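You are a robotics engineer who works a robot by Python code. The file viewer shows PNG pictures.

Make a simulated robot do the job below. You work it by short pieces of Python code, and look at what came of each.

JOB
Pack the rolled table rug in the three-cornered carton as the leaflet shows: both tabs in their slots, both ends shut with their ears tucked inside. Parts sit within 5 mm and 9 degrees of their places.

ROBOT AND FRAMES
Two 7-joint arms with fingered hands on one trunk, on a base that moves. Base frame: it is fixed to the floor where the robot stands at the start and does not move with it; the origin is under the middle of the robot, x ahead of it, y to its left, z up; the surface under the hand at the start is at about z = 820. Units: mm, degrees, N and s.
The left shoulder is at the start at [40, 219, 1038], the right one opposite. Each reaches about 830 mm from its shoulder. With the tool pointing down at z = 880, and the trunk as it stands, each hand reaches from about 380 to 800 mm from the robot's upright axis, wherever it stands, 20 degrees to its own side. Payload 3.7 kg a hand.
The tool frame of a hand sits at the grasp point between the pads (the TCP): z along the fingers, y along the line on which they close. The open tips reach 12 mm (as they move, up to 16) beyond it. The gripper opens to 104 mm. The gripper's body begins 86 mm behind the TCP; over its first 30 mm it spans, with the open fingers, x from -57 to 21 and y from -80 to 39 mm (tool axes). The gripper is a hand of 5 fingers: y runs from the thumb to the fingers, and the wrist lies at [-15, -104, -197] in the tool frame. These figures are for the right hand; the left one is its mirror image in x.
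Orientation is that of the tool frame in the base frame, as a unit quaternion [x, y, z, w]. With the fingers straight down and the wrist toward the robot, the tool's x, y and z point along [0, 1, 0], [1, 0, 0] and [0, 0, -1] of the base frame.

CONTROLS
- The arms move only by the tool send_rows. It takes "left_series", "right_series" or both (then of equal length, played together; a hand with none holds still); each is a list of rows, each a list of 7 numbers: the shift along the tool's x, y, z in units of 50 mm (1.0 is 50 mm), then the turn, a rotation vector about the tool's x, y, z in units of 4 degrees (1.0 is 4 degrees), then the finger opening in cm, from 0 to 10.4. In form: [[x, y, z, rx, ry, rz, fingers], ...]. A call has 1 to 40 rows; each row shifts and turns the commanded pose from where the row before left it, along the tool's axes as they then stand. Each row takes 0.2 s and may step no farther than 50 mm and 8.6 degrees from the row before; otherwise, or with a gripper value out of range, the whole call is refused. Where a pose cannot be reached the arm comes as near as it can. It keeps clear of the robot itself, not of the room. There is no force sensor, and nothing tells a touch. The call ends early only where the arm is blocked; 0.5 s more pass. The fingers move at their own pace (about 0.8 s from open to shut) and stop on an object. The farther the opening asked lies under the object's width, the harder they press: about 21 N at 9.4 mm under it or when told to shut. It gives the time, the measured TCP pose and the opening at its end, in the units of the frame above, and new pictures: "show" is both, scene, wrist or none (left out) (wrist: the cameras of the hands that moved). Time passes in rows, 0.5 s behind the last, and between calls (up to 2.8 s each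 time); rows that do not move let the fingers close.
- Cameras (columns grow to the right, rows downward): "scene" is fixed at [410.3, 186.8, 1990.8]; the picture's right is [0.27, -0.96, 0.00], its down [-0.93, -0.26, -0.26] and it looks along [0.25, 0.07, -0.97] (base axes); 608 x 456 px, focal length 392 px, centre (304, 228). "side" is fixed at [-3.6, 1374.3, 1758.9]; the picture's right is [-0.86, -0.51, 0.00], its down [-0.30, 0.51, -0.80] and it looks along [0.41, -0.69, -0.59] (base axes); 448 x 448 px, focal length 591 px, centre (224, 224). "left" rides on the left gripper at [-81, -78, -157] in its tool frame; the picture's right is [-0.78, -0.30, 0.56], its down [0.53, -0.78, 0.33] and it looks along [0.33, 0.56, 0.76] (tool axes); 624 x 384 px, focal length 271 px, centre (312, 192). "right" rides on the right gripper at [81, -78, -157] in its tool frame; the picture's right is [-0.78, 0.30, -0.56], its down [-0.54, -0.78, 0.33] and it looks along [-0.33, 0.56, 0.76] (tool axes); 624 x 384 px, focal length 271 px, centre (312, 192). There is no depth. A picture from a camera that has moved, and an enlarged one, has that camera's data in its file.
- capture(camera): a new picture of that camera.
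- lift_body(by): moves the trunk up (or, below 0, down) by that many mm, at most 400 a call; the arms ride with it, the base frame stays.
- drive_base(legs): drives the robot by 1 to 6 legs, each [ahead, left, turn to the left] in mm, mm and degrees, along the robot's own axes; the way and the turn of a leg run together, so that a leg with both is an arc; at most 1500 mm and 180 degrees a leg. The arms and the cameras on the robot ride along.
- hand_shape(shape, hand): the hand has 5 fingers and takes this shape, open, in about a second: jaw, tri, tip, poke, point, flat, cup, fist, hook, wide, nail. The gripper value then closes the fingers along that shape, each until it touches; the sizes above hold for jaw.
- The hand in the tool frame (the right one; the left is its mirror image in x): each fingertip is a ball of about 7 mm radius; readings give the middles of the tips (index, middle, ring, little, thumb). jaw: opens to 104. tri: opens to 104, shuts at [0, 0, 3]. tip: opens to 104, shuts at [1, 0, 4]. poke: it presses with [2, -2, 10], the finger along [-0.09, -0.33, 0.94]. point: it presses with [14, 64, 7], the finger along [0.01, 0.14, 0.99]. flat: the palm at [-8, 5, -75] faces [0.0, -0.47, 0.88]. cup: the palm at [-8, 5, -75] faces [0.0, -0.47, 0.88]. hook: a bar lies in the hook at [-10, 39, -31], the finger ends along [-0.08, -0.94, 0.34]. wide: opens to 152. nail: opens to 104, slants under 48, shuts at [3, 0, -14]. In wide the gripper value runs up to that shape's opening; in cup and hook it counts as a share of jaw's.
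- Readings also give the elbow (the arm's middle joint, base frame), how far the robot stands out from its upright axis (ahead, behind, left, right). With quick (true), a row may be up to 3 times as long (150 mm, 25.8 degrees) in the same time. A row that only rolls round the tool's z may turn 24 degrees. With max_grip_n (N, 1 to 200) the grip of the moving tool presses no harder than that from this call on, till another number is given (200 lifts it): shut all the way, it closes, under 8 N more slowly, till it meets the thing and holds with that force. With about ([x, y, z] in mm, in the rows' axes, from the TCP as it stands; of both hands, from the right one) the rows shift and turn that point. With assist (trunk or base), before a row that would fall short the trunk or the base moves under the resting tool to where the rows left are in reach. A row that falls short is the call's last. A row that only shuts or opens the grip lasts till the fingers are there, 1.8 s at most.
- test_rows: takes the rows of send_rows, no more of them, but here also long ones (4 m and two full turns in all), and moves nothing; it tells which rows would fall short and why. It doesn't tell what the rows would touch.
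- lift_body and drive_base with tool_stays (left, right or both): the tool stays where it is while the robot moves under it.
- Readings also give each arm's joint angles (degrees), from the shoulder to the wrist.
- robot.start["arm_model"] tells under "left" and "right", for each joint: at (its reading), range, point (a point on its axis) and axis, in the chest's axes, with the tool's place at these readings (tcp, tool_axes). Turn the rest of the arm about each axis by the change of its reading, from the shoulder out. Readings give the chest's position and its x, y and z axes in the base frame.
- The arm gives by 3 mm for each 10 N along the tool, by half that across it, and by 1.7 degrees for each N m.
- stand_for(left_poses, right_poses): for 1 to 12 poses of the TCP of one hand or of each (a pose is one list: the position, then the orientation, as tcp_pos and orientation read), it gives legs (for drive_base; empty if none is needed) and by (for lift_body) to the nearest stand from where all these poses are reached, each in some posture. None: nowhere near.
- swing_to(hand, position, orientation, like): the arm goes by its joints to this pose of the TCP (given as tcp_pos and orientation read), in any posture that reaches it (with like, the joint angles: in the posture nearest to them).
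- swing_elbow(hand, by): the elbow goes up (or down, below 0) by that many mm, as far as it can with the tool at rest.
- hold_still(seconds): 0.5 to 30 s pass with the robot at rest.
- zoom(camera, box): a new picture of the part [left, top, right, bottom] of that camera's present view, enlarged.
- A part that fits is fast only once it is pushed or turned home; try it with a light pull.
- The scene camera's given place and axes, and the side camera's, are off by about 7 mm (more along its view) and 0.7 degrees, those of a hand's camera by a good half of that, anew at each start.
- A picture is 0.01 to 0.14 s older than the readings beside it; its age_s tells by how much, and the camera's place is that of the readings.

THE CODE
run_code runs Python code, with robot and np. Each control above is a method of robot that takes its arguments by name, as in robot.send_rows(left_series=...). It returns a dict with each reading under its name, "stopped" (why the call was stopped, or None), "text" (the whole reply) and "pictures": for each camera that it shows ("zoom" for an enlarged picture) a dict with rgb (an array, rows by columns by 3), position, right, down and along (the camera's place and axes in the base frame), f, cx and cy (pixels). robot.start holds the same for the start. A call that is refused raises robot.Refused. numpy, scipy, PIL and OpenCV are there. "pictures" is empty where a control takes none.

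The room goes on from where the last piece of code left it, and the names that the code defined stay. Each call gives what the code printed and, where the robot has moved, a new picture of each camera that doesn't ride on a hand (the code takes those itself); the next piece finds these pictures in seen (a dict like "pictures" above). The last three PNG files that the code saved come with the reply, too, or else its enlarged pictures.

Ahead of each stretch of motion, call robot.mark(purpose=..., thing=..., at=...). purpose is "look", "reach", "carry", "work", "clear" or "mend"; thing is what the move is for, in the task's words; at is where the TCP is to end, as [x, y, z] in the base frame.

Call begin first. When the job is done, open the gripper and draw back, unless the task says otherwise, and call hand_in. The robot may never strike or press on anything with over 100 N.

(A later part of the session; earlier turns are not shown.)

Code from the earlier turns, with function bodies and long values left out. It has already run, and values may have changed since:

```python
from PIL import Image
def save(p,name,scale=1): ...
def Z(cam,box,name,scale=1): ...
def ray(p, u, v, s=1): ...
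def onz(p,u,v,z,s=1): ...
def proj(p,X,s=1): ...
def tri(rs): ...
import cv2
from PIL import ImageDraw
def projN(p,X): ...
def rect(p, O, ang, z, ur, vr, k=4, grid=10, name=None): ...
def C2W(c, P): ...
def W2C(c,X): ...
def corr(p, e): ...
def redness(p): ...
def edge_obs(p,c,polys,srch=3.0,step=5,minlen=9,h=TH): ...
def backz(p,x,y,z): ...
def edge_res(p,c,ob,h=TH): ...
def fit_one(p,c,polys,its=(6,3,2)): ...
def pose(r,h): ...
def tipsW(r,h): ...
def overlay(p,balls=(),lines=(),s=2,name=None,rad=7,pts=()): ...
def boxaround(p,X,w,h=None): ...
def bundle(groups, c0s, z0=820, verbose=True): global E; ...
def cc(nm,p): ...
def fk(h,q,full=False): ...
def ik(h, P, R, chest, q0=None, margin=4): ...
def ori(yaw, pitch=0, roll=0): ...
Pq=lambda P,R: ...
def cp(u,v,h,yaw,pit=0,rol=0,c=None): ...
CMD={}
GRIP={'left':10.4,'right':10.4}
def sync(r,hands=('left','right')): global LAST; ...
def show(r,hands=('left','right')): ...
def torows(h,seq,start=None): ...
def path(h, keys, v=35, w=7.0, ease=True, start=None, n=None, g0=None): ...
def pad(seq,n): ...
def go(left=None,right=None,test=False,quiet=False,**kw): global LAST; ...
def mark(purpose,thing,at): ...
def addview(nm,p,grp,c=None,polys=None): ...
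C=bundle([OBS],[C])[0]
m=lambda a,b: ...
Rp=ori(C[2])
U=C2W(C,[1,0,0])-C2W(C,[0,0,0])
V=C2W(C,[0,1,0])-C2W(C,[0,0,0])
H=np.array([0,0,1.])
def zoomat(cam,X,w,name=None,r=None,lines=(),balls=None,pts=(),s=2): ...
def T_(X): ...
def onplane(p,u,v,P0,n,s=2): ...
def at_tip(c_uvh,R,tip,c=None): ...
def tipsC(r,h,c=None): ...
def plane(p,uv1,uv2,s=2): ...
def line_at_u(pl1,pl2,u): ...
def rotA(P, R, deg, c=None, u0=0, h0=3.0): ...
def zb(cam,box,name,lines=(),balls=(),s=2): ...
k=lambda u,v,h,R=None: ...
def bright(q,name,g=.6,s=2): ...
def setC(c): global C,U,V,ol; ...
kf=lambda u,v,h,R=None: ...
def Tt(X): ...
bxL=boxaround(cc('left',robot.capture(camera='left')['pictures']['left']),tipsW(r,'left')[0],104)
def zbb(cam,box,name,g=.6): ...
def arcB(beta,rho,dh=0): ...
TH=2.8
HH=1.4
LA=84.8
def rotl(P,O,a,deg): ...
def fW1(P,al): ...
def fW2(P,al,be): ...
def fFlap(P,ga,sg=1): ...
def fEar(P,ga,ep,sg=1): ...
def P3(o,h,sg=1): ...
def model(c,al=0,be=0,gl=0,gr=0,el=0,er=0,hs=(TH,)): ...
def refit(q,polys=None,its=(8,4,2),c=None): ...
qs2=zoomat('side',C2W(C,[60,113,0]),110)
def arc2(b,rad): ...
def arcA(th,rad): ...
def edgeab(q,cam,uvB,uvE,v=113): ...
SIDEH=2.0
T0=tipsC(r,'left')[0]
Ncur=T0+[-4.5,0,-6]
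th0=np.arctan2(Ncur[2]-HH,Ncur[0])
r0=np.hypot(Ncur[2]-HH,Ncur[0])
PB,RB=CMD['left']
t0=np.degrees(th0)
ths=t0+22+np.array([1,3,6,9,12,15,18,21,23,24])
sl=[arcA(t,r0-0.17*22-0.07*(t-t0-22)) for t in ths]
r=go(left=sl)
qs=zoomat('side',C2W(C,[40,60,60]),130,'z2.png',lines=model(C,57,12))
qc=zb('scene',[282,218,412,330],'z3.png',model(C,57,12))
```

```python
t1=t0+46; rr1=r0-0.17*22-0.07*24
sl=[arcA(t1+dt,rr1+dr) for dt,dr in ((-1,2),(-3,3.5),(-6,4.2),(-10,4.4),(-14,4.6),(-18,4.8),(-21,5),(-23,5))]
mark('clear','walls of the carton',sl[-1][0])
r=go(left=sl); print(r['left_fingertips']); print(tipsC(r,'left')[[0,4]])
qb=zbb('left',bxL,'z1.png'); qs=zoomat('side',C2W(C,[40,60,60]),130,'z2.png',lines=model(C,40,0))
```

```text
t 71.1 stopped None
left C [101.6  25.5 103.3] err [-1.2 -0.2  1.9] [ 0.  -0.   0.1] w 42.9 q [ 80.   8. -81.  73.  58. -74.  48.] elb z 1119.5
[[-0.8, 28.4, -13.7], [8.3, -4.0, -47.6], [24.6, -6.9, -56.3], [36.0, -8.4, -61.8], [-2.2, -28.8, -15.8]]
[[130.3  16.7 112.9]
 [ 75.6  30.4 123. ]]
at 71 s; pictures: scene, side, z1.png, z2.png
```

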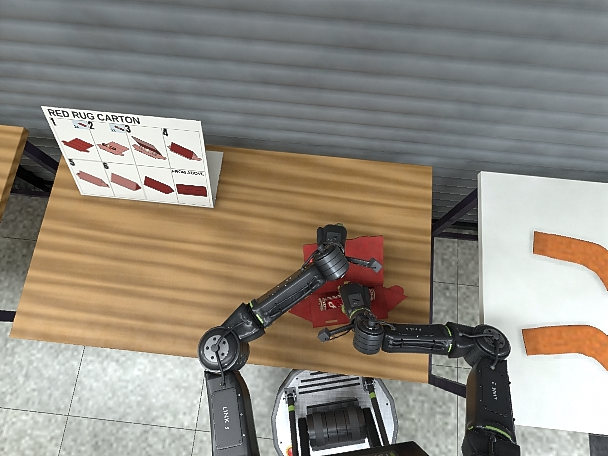

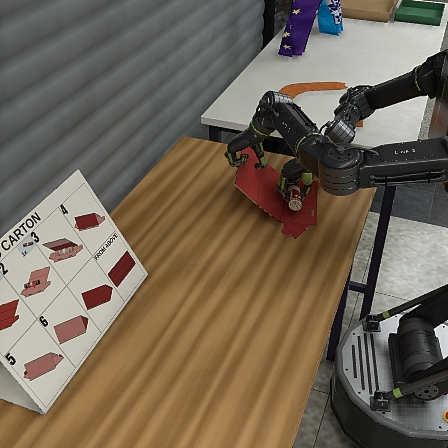

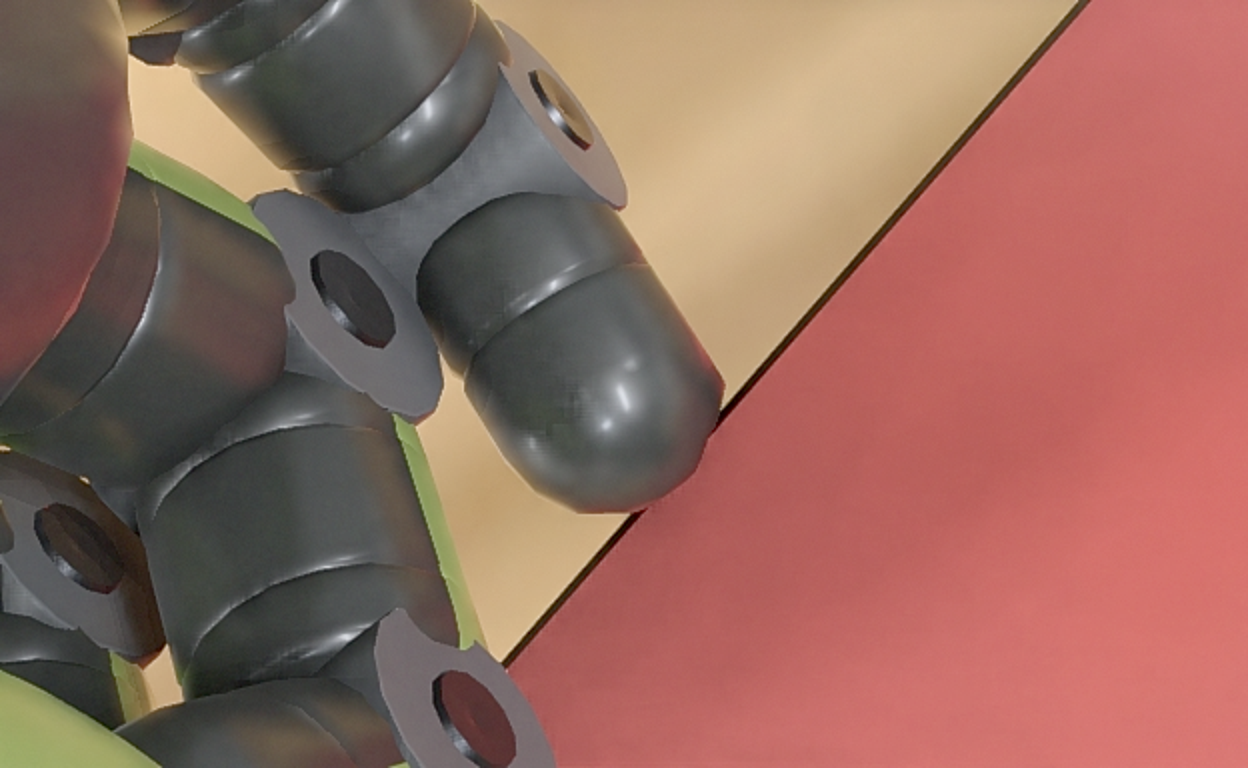

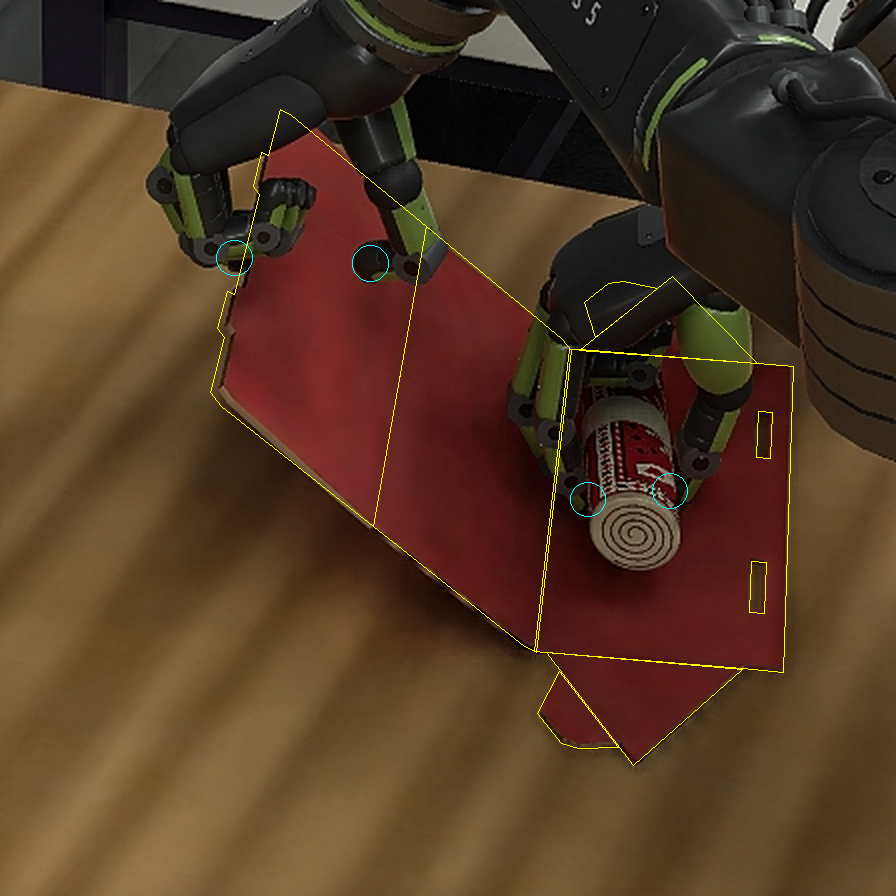

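```python
sl=[arcA(t1+dt,rr1+dr) for dt,dr in ((-25,5),(-27.5,5),(-30,5.2),(-32,6),(-33,10),(-32,18),(-28,28),(-25,33))]
PR=CMD['right'][0]
sr=[(PR,Rp,1.8)]*4+[(PR+H*h,Rp,g) for h,g in ((2.5,1.8),(5,2.1),(6,2.4),(7,2.7),(8,3.0),(9,3.3),(10,3.6),(11,3.9),(12,4.2))]
r=go(left=sl,right=sr); print(tipsC(r,'right')[[0,1,4]])
qs=zoomat('side',C2W(C,[40,60,40]),130,'z2.png',lines=model(C,32,0))
qc=robot.zoom(camera='scene',box=[282,218,412,330])['pictures']['zoom']; setC(refit(qc))
rect(cc('scene',qc),C[:2],C[2],C[3]+21.5,(-110,50),(-190,190),k=3.2,name='z1.png')
qr=robot.capture(camera='right')['pictures']['right']; overlay(cc('right',qr),[],model(C,32,0),name='z3.png')
```

```text
t 74.1 stopped None
left C [125.6  23.3 114.7] err [-1.9 -2.9  0.5] [-0.   0.1 -0.1] w 42.0 q [ 82.   5. -79.  65.  59. -74.  43.] elb z 1127.1
right C [-30.4   4.2  19.8] err [-0.4  0.1  0.1] [-0.2 -0.  -0. ] w 39.9 q [ 51.  29. -73. 118.  22. -93.  75.] elb z 990.2
[[ -3.   14.4  15.3]
 [ -2.4  -3.3  15.8]
 [-59.7   2.9  16.3]]
fit [564.01, 103.58, 22.65, 821.69] 78 0.27
at 74 s; pictures: scene, side, z2.png, z1.png, z3.png
```

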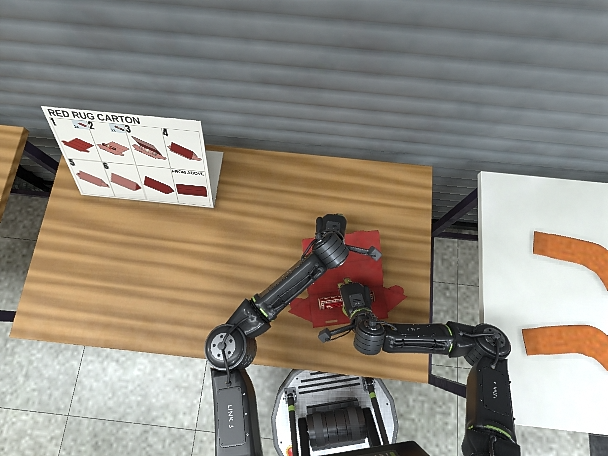

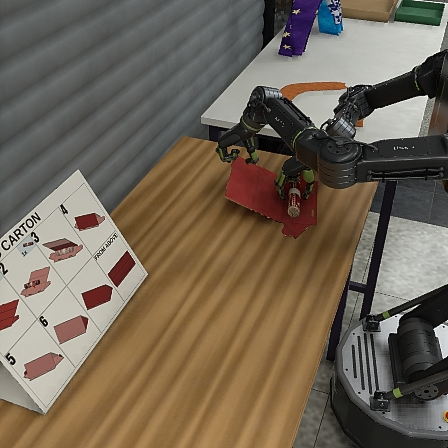

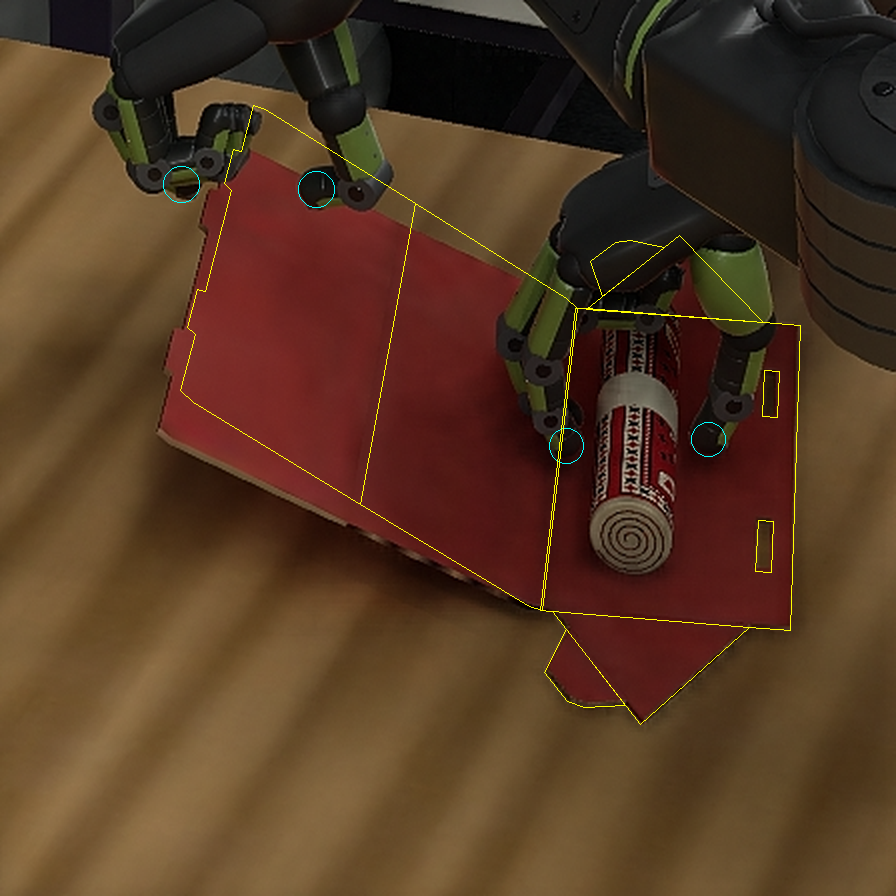

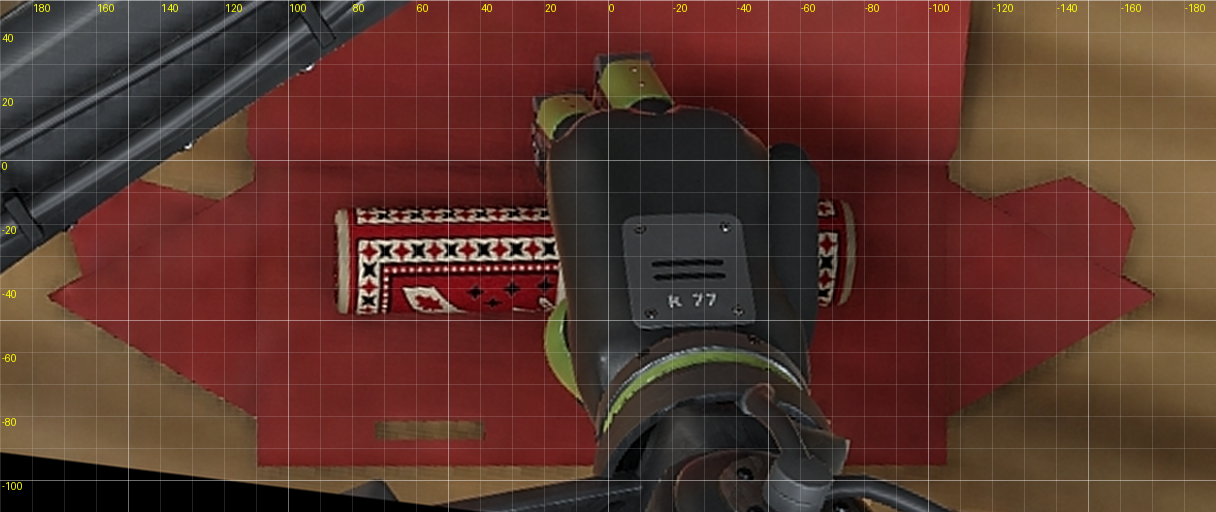

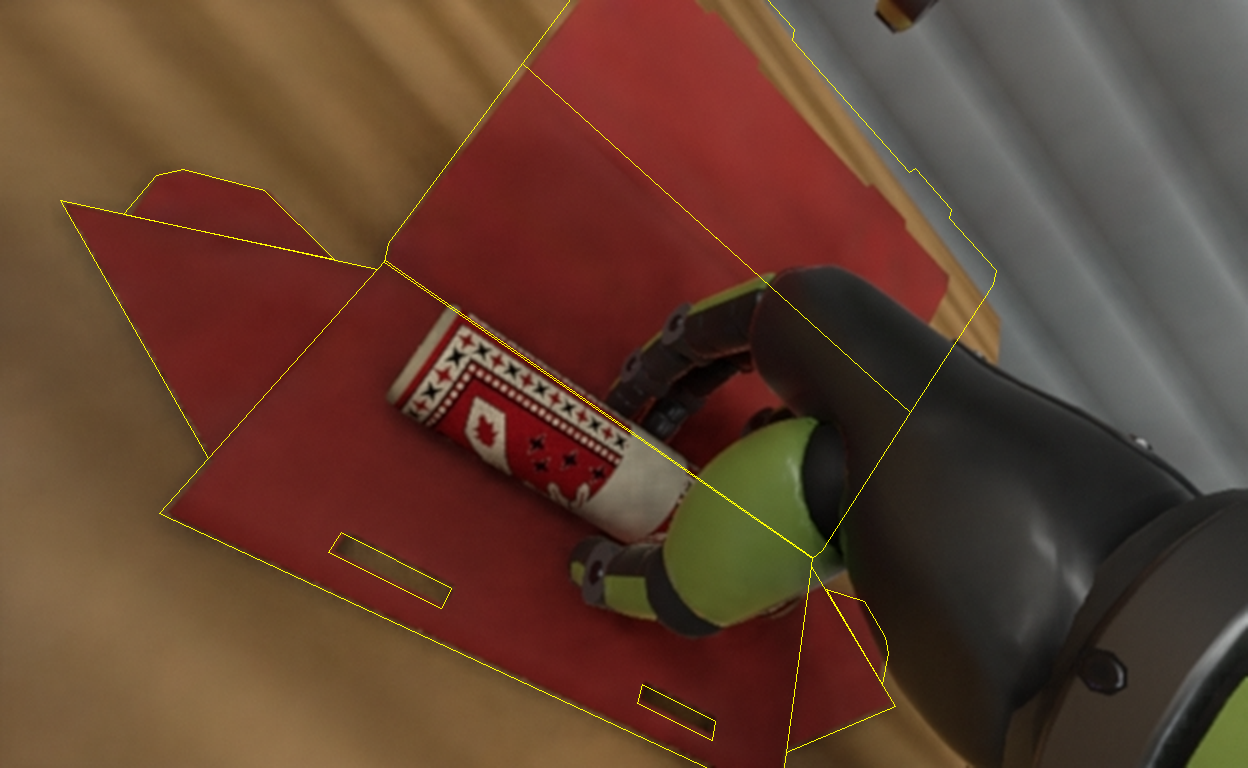

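```python
def rectplane(p,O,e1,e2,r1,r2,k=8,grid=5,name=None,g=.7):
    a=r1[0]+(np.arange(int((r1[1]-r1[0])*k))+.5)/k; b=r2[1]-(np.arange(int((r2[1]-r2[0])*k))+.5)/k
    X=O+b[:,None,None]*e2+a[None,:,None]*e1
    mx,my=projN(p,X); im=np.clip((np.asarray(p['rgb'])/255.)**g*255*1.1,0,255).astype(np.uint8)
    im=cv2.remap(im,(mx-.5).astype(np.float32),(my-.5).astype(np.float32),cv2.INTER_CUBIC)
    I=Image.fromarray(im); d=ImageDraw.Draw(I,'RGBA')
    for t in range(int(np.ceil(r1[0]/grid)*grid),int(r1[1])+1,grid):
        x=(t-r1[0])*k; d.line([(x,0),(x,I.height)],fill=(255,255,255,70 if t%(2*grid)==0 else 25))
        if t%(2*grid)==0:d.text((x+1,2),str(t),fill=(255,255,0,255))
    for t in range(int(np.ceil(r2[0]/grid)*grid),int(r2[1])+1,grid):
        y=(r2[1]-t)*k; d.line([(0,y),(I.width,y)],fill=(255,255,255,70 if t%(2*grid)==0 else 25))
        if t%(2*grid)==0:d.text((2,y),str(t),fill=(255,255,0,255))
    if name:I.save(name)
    return I
qe=zoomat('side',C2W(C,[-35,85,20]),75)
I1=rectplane(cc('side',qe),C2W(C,[0,85,0]),-U,H,(0,70),(-10,55))
I2=rectplane(cc('side',qs2),C2W(C,[0,85,0]),-U,H,(0,70),(-10,55))
I=Image.new('RGB',(I1.width*2,I1.height)); I.paste(I2,(0,0)); I.paste(I1,(I1.width,0)); I.save('z1.png')
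```

```text
at 74 s; pictures: z1.png
```

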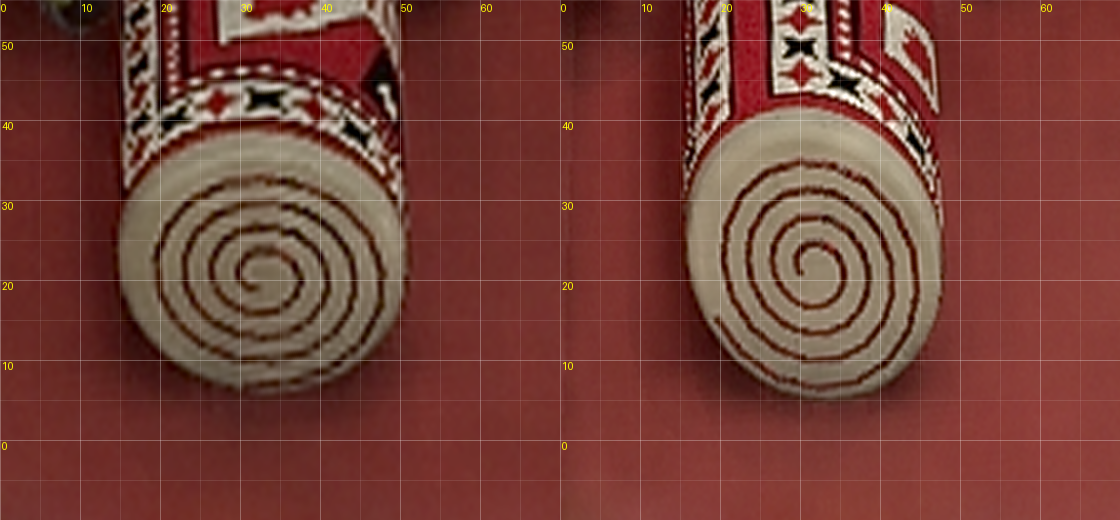

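```python
def rugpose(u,v,h,pit,yaw=0):
    R=ori(C[2]+yaw,pit); return C2W(C,[u,v,h])-R@np.array([0,0,3.7]),R
s=path('right',[(*rugpose(-30.3,4,23,-27,0.9),4.2)],v=10,w=6)
s+=[(*rugpose(-30.3,4,22,-27,0.9),3.3),(*rugpose(-30.3,4,21,-27,0.9),2.0),(*rugpose(-30.3,4,21,-27,0.9),2.0)]
go(right=s,test=True)
mark('mend','rolled table rug',s[-1][0])
r=go(right=s,max_grip_n=10); print(r['right_fingertips'],tipsC(r,'right')[[0,1,4]])
qe=zoomat('side',C2W(C,[-35,50,25]),75,'z1.png')
```

```text
10 rows: every row is in reach
right fingertips at the last pose, as now bent (base frame): [[553.0, 115.0, 856.0], [559.0, 99.0, 856.0], [513.0, 60.0, 893.0], [514.0, 49.0, 898.0], [510.0, 85.0, 831.0]]
t 76.6 stopped None
right C [-32.7   2.9  26.1] err [-0.3 -1.2  1.8] [ 0.2  0.1 -0.3] w 29.8 q [ 45.  31. -86. 124. -18. -93.  87.] elb z 968.8
[[9.1, 22.7, 4.3], [-8.2, 22.6, 3.5], [-24.9, -7.1, -58.4], [-36.0, -8.8, -65.4], [0.1, -20.4, 3.2]] [[-10.6  12.3  32.6]
 [-10.9  -5.   33.2]
 [-49.4   2.9  14. ]]
at 77 s; pictures: scene, side, z1.png
```

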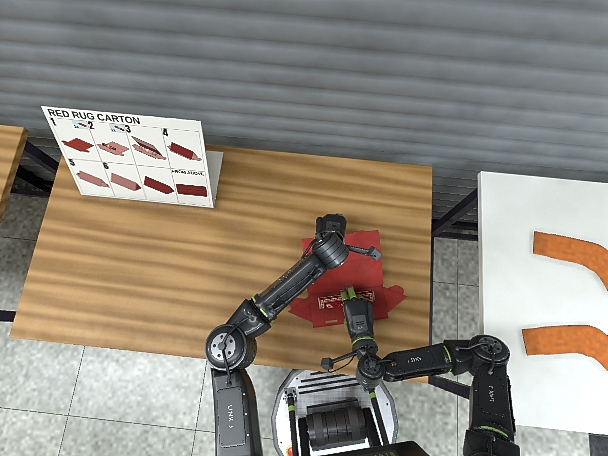

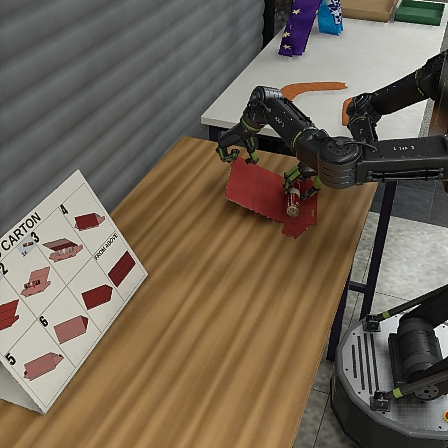

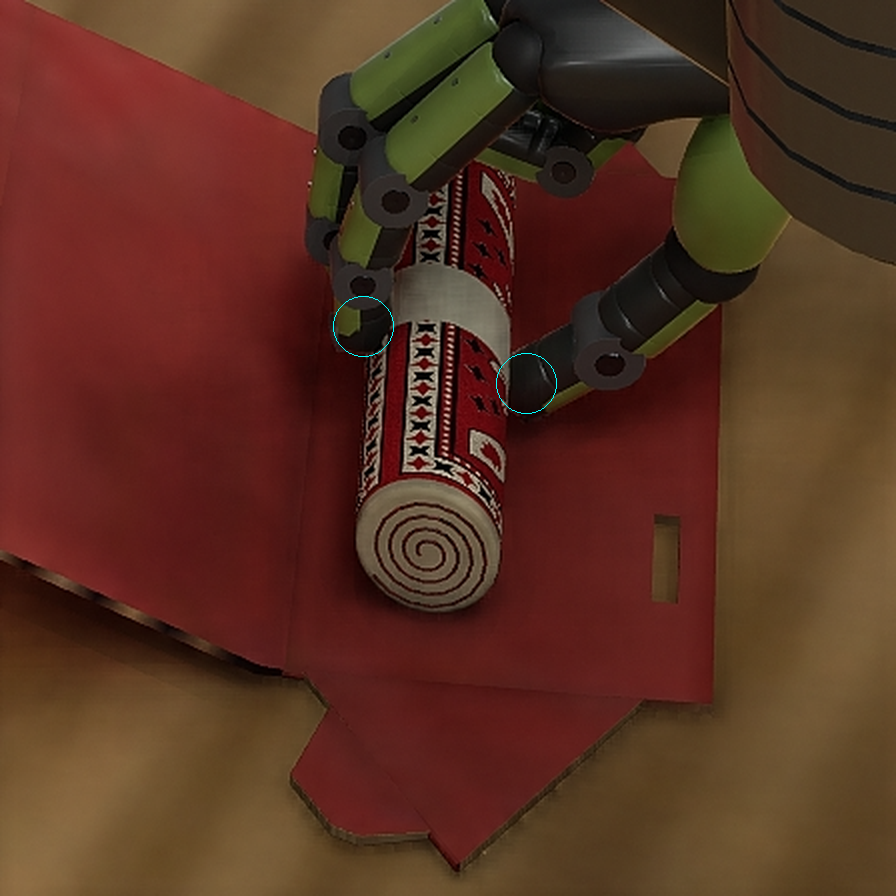

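```python
s=path('right',[(*rugpose(-33,3,25,-18,0.6),2.0),(*rugpose(-41,1,24,18,0.1),2.0),(*rugpose(-42,0.5,19.5,28,0),2.0)],v=6,w=6)
go(right=s,test=True)
r=go(right=s); print(r['right_fingertips'],tipsC(r,'right')[[0,1,4]])
qe=zoomat('side',C2W(C,[-35,50,25]),75,'z1.png')
qc=robot.zoom(camera='scene',box=[282,218,412,330])['pictures']['zoom']; setC(refit(qc))
rect(cc('scene',qc),C[:2],C[2],C[3]+19,(-110,50),(-190,190),k=3.2,name='z2.png')
rectplane(cc('side',qe),C2W(C,[0,81,0]),-U,H,(10,80),(-10,55),name='z3.png')
```

```text
12 rows: every row is in reach
right fingertips at the last pose, as now bent (base frame): [[539.0, 105.0, 831.0], [546.0, 88.0, 831.0], [554.0, 74.0, 900.0], [561.0, 65.0, 906.0], [507.0, 82.0, 852.0]]
t 79.3 stopped None
right C [-40.6   1.2  26. ] err [-0.6  0.6  3.2] [0.2 0.2 0.1] w 28.4 q [  55.   23.  -63.  100.   51. -101.   64.] elb z 1003.7
[[7.9, 20.9, 4.6], [-8.9, 21.9, 3.6], [-24.8, -4.6, -64.5], [-36.3, -5.7, -71.2], [0.1, -20.4, 3.2]] [[-24.3   9.2  12.1]
 [-22.9  -7.6  12.5]
 [-60.1   1.3  32.8]]
fit [562.79, 102.27, 22.56, 821.69] 81 0.29
at 79 s; pictures: scene, side, z1.png, z2.png, z3.png
```

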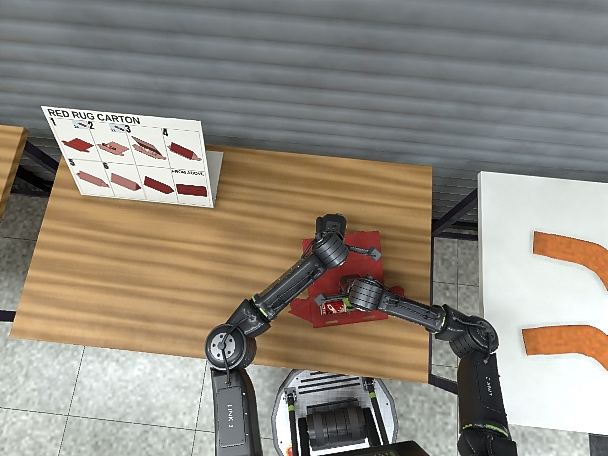

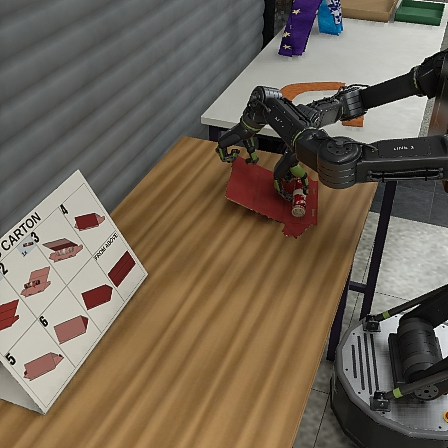

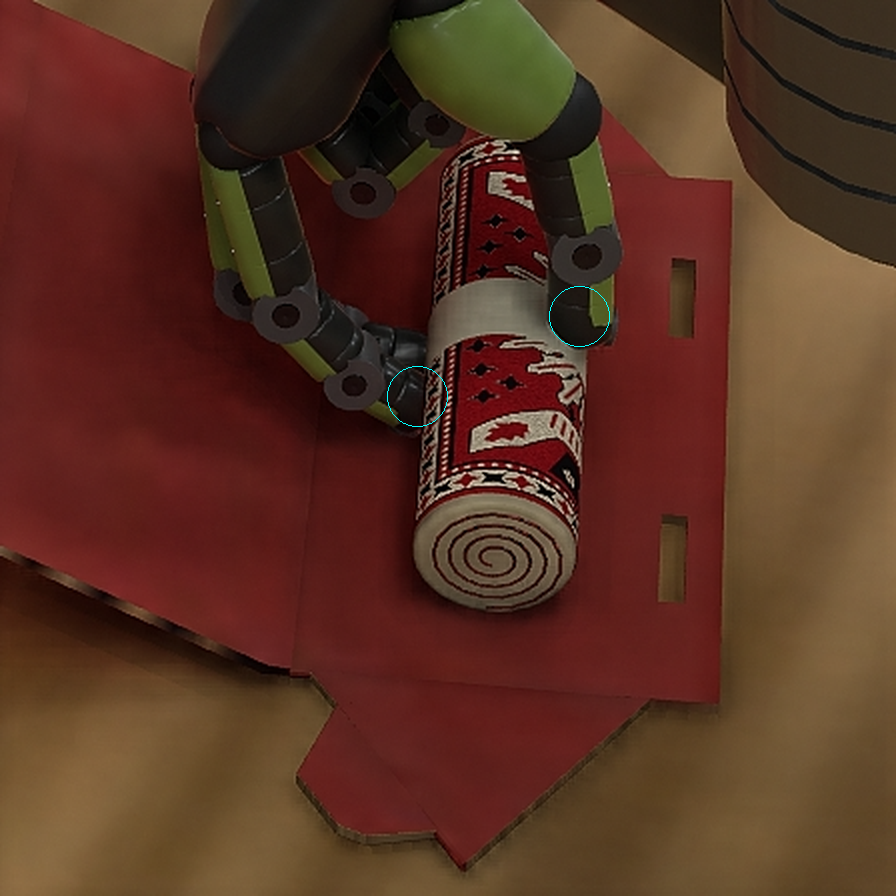

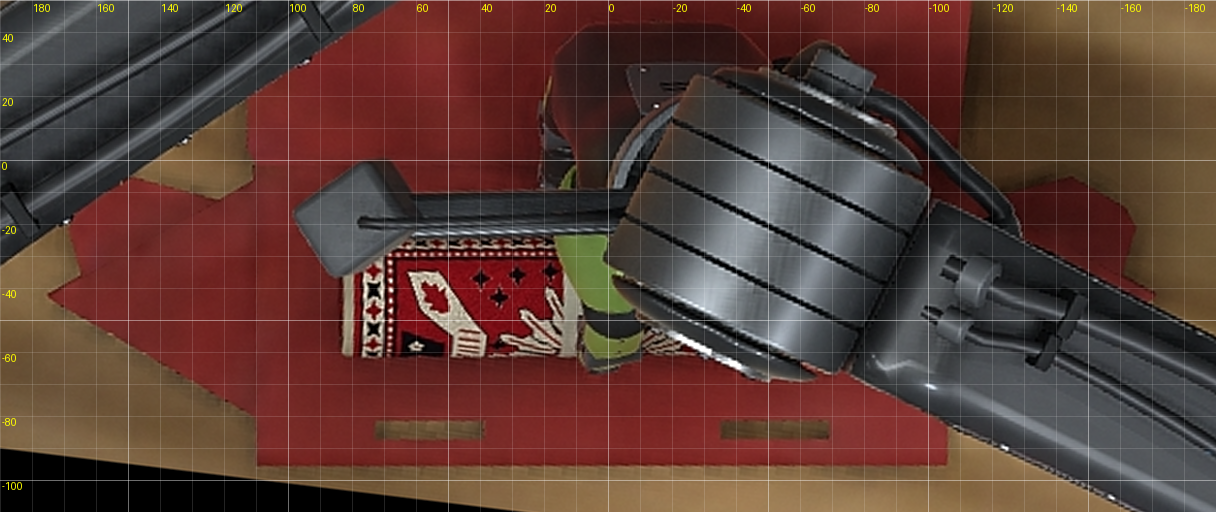

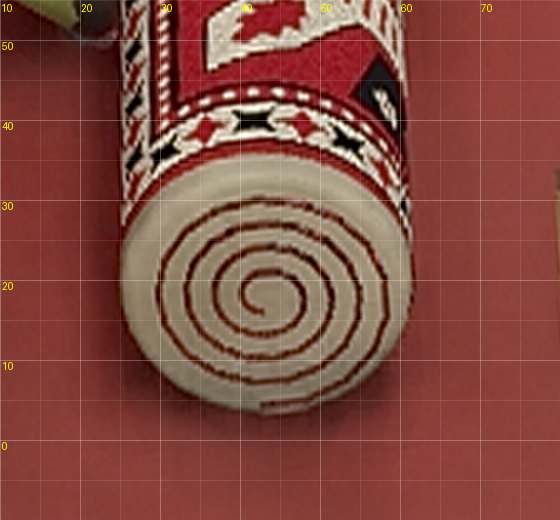

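```python
P0,R0=CMD['right']
s=[(P0+H*1,R0,3.0),(P0+H*2.5,R0,4.2),(P0+H*4,R0,4.8)]
s+=path('right',[(P0+H*38+U*2,ori(C[2],20),5.5),(*cp(-42,-70,72,3,5,15),6.5),(*cp(-42,-128,50,7,0,33),8.0)],v=28,w=7,start=s[-1][:2],g0=4.8)
go(right=s,test=True)
mark('clear','rolled table rug',s[-1][0])
r=go(right=s)
mark('reach','right end flap',C2W(C,[-42,-126,10]))
r=robot.hand_shape(shape='tip',hand='right'); GRIP['right']=10.4; LAST=r; print(r['right_fingertips'])
def Gpt(al,be,s=72,n=0):
    # point on the mid-plane of the front wall, s from the crease, n toward the inside
    a=np.radians(al);f=np.radians(al+be); return np.array([LA*np.cos(a)+s*np.cos(f)-n*np.sin(f),HH+LA*np.sin(a)+s*np.sin(f)+n*np.cos(f)])
ch=(111.4,-28.3,1166,24.3); q0=np.array(r['left_joint angles'])
for al,be,pit in ((23,0,12),(40,12,10),(60,20,5),(75,25,0),(78,50,-10),(80,75,-25),(100,75,-10),(120,76,10),(135,78,15)):
    g=Gpt(al,be); q0,e=ik('left',*cp(g[0],-10,g[1],0,pit),ch,q0); F=fk('left',q0,True)[2]; print(al,be,g,round(e,1),q0,'wrist',F[5],'elbow',F[3])
qc=robot.zoom(camera='scene',box=[282,218,412,330])['pictures']['zoom']; setC(refit(qc))
rect(cc('scene',qc),C[:2],C[2],C[3]+19,(-110,50),(-190,190),k=3.2,name='z2.png')
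```

```text
12 rows: every row is in reach
right fingertips at the last pose, as now bent (base frame): [[586.0, -13.0, 873.0], [593.0, -25.0, 864.0], [595.0, -83.0, 913.0], [601.0, -95.0, 912.0], [552.0, -40.0, 870.0]]
t 82.2 stopped None
right C [ -41.5 -127.7   49.8] err [ 0.4  0.4 -0.2] [-0.1  0.3  0. ] w 81.6 q [ 26.  70. -45. 121.  62. -38.  52.] elb z 1065.1
[[0.7, 58.2, 1.5], [-9.1, -3.1, -44.2], [-24.8, -8.0, -54.1], [-35.5, -8.9, -62.0], [-0.8, -58.7, 2.0]]
23 0 [144.3  62.7] 0.0 [ 79.2 -10.  -81.4  39.8  56.2 -71.9  50.7] wrist [548.4 -64.2 -67. ] elbow [342.3 144.3 -53.9]
40 12 [109.3 112.6] 0.0 [ 82.3  -2.3 -80.8  60.9  55.1 -81.1  61.3] wrist [505.9 -62.9 -19.3] elbow [352.  186.1 -38.2]
60 20 [ 54.9 145.7] 0.0 [ 83.7   3.7 -80.8  82.9  51.7 -89.6  74.4] wrist [433.3 -60.7   7.1] elbow [354.5 219.4 -30.5]
75 25 [  9.4 154.2] 0.0 [ 83.6   5.9 -82.1  97.5  47.4 -95.8  84.4] wrist [370.3 -58.8   7.2] elbow [354.1 231.6 -31.6]
78 50 [-26.7 141.1] 0.0 [  81.7    6.   -88.1  110.3   35.9 -101.5   95.6] wrist [301.5 -56.7 -27.1] elbow [352.6 231.7 -43.9]
80 75 [-50.5 115.3] 0.0 [  79.     2.8 -101.1  117.5   16.9 -109.1  106.9] wrist [236.8 -54.8 -94.3] elbow [349.5 214.3 -63.1]
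100 75 [-86.5  91.2] 0.0 [  75.1    3.8  -94.6  117.8   29.2 -107.8  104.4] wrist [241.8 -54.9 -77. ] elbow [345.1 219.7 -81.9]
120 76 [-111.6   55. ] 0.0 [  69.8    5.8  -87.7  111.3   44.3 -102.    97.5] wrist [285.1 -56.2 -76.9] elbow [ 336.7  231.  -107.8]
135 78 [-120.3   22.1] 0.0 [ 66.4   6.4 -88.9 108.1  45.3 -98.4  95.9] wrist [ 295.2  -56.5 -104.6] elbow [ 329.5  234.1 -125.4]
fit [562.93, 101.93, 22.64, 821.69] 90 0.23
at 85 s; pictures: scene, side, z2.png
```

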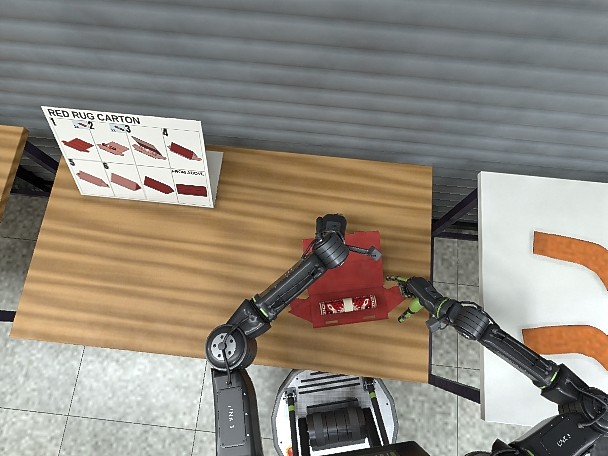

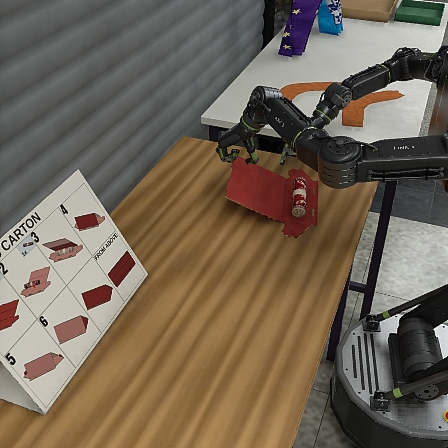

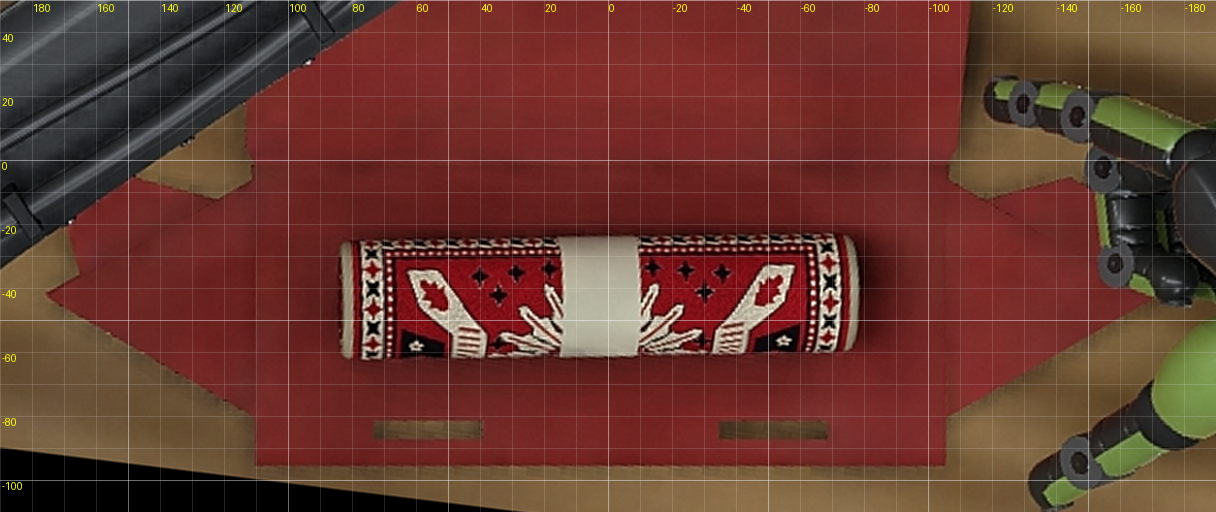

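```python
qs=zoomat('side',C2W(C,[60,60,40]),130,'z1.png',lines=model(C,23,-1,hs=(0,TH)))
mark('reach','walls of the carton',C2W(C,[144,0,63]))
r=robot.hand_shape(shape='tri',hand='left'); GRIP['left']=10.4; LAST=r; print(r['left_fingertips'])
Rh=ori(C[2]+7,0,33)
def hold(h): return C2W(C,[-42,-125.5,h])-Rh@np.array([0.3,0,3]),Rh
sr=path('right',[(*hold(22),2.8),(*hold(11),2.6)],v=9)+[(*hold(h),2.6) for h in (8.5,6.5,5,4.5)]
def fing(uh,pit,g,v=0,yaw=0):
    R=ori(C[2]+yaw,pit); return C2W(C,[uh[0],v,uh[1]])-R@np.array([0,g*5+7.3,3.7]),R,g
sl=path('left',[fing((178,80),12,4.5),fing(Gpt(23,0,93,-12),12,3.0),fing(Gpt(23,0,72,-12),12,3.0)],v=9)
go(left=sl,right=sr,test=True)
r=go(left=sl,right=sr); print(tipsC(r,'left')[[0,1,4]],tipsC(r,'right')[[0,4]],r['right_fingertips'])
qs=zoomat('side',C2W(C,[60,30,50]),130,'z2.png',lines=model(C,23,-1))
qr=robot.capture(camera='right')['pictures']['right']; overlay(cc('right',qr),[],model(C,23,0),name='z3.png')
```

```text
[[-8.5, 56.7, 3.4], [9.0, 53.6, 5.2], [24.6, -6.9, -56.3], [36.0, -8.4, -61.8], [-1.3, -58.1, 2.3]]
12 rows: every row is in reach
left fingertips at the last pose, as now bent (base frame): [[735.0, 162.0, 869.0], [728.0, 178.0, 868.0], [675.0, 173.0, 940.0], [671.0, 183.0, 946.0], [626.0, 125.0, 894.0]]
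right fingertips at the last pose, as now bent (base frame): [[622.0, -1.0, 827.0], [585.0, -61.0, 864.0], [591.0, -79.0, 862.0], [595.0, -91.0, 861.0], [520.0, -59.0, 827.0]]
t 91.4 stopped None
left C [126.1  -2.6  60.6] err [-0.8 -3.1  0.7] [ 0.2 -0.  -0.2] w 29.7 q [ 80.  -4. -85.  52.  57. -74.  57.] elb z 1112.4
right C [ -42.6 -128.3   12.2] err [-0.4 -1.2  5.4] [ 0.4 -0.1  0.1] w 28.9 q [ 23.  67. -47. 117.  58. -33.  51.] elb z 1044.4
[[146.1 -12.2  52.7]
 [147.    5.9  52.3]
 [103.   -3.   62.9]] [[ -22.  -123.5    9.5]
 [ -61.9 -127.9   10.6]] [[0.3, 21.0, 3.6], [-9.0, -3.8, -47.9], [-24.8, -8.0, -54.1], [-36.8, -8.5, -60.6], [1.5, -19.1, 2.8]]
at 91 s; pictures: scene, side, z1.png, z2.png, z3.png
```

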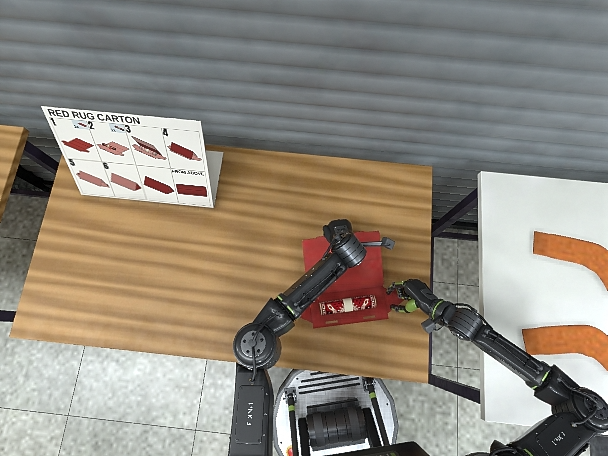

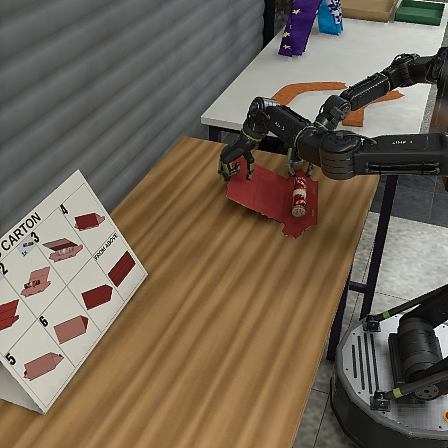

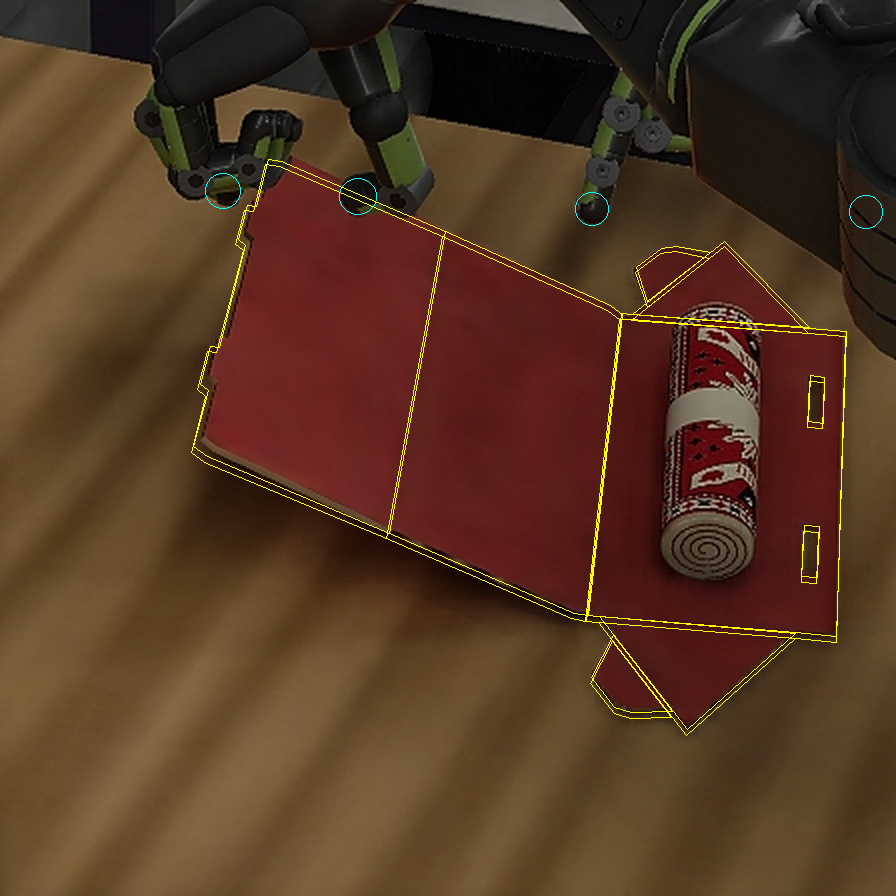

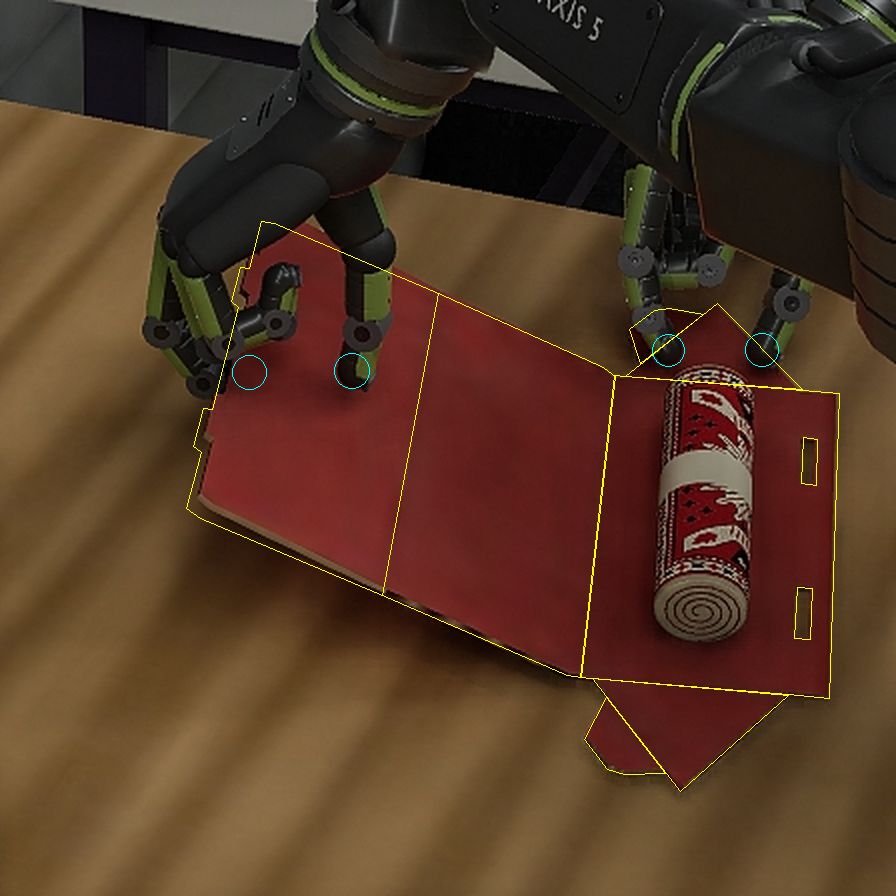

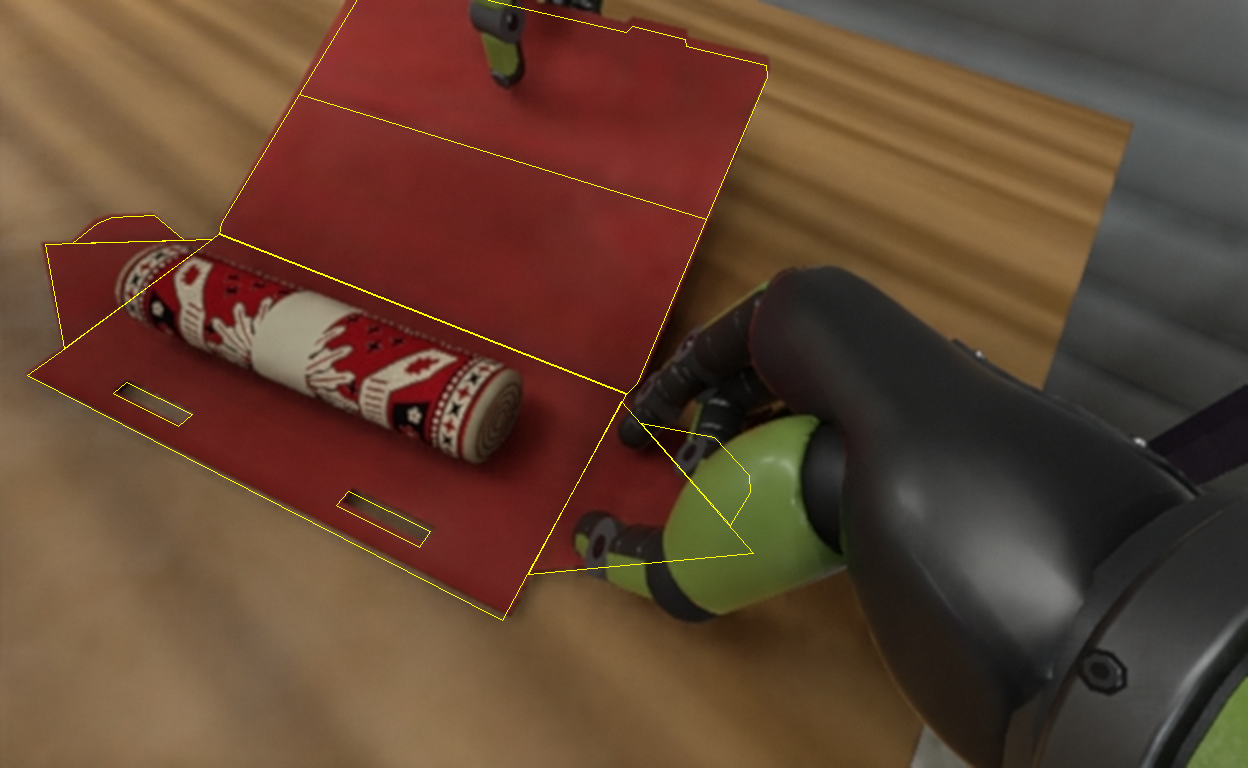

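```python
def fw(al,be,pit,g,s=72,n=-8.5): return fing(Gpt(al,be,s,n),pit,g)
sl=path('left',[fw(24.5,0,12,3.0,72,-9.5),fw(32,5,12,3.0),fw(42,10,11,2.8),fw(52,13,9,2.4),fw(62,14,6,2.0),fw(72,15,3,1.4)],v=14)
mark('work','back wall of the carton',sl[-1][0])
r=go(left=sl); print(tipsC(r,'left')[[0,1,4]],tipsC(r,'right')[[0,4]],r['left_fingertips'])
qc=robot.zoom(camera='scene',box=[282,218,412,330])['pictures']['zoom']; setC(refit(qc)); overlay(cc('scene',qc),[],model(C,72,15),name='z1.png')
qs=zoomat('side',C2W(C,[0,30,80]),130,'z2.png',lines=model(C,72,15))
ql=robot.capture(camera='left')['pictures']['left']; overlay(cc('left',ql),[],model(C,72,15),name='z3.png')
```

```text
t 94.5 stopped None
left C [ 22.6  -2.7 160.8] err [-0.6 -3.2  2.9] [-0.2  0.2  0.2] w 14.0 q [ 87.   7. -83.  94.  54. -92.  82.] elb z 1154.2
[[ 32.3 -10.9 157.4]
 [ 32.7   6.7 158.2]
 [ 17.5  -3.7 161.8]] [[ -21.1 -122.8   10.6]
 [ -62.8 -128.3   10.4]] [[-8.2, 9.9, 2.9], [9.4, 10.3, 2.0], [24.1, -6.6, -64.2], [36.9, -5.9, -68.3], [-1.0, -5.1, -0.7]]
fit [561.16, 102.82, 23.18, 821.69] 26 0.34
at 95 s; pictures: scene, side, z1.png, z2.png, z3.png
```

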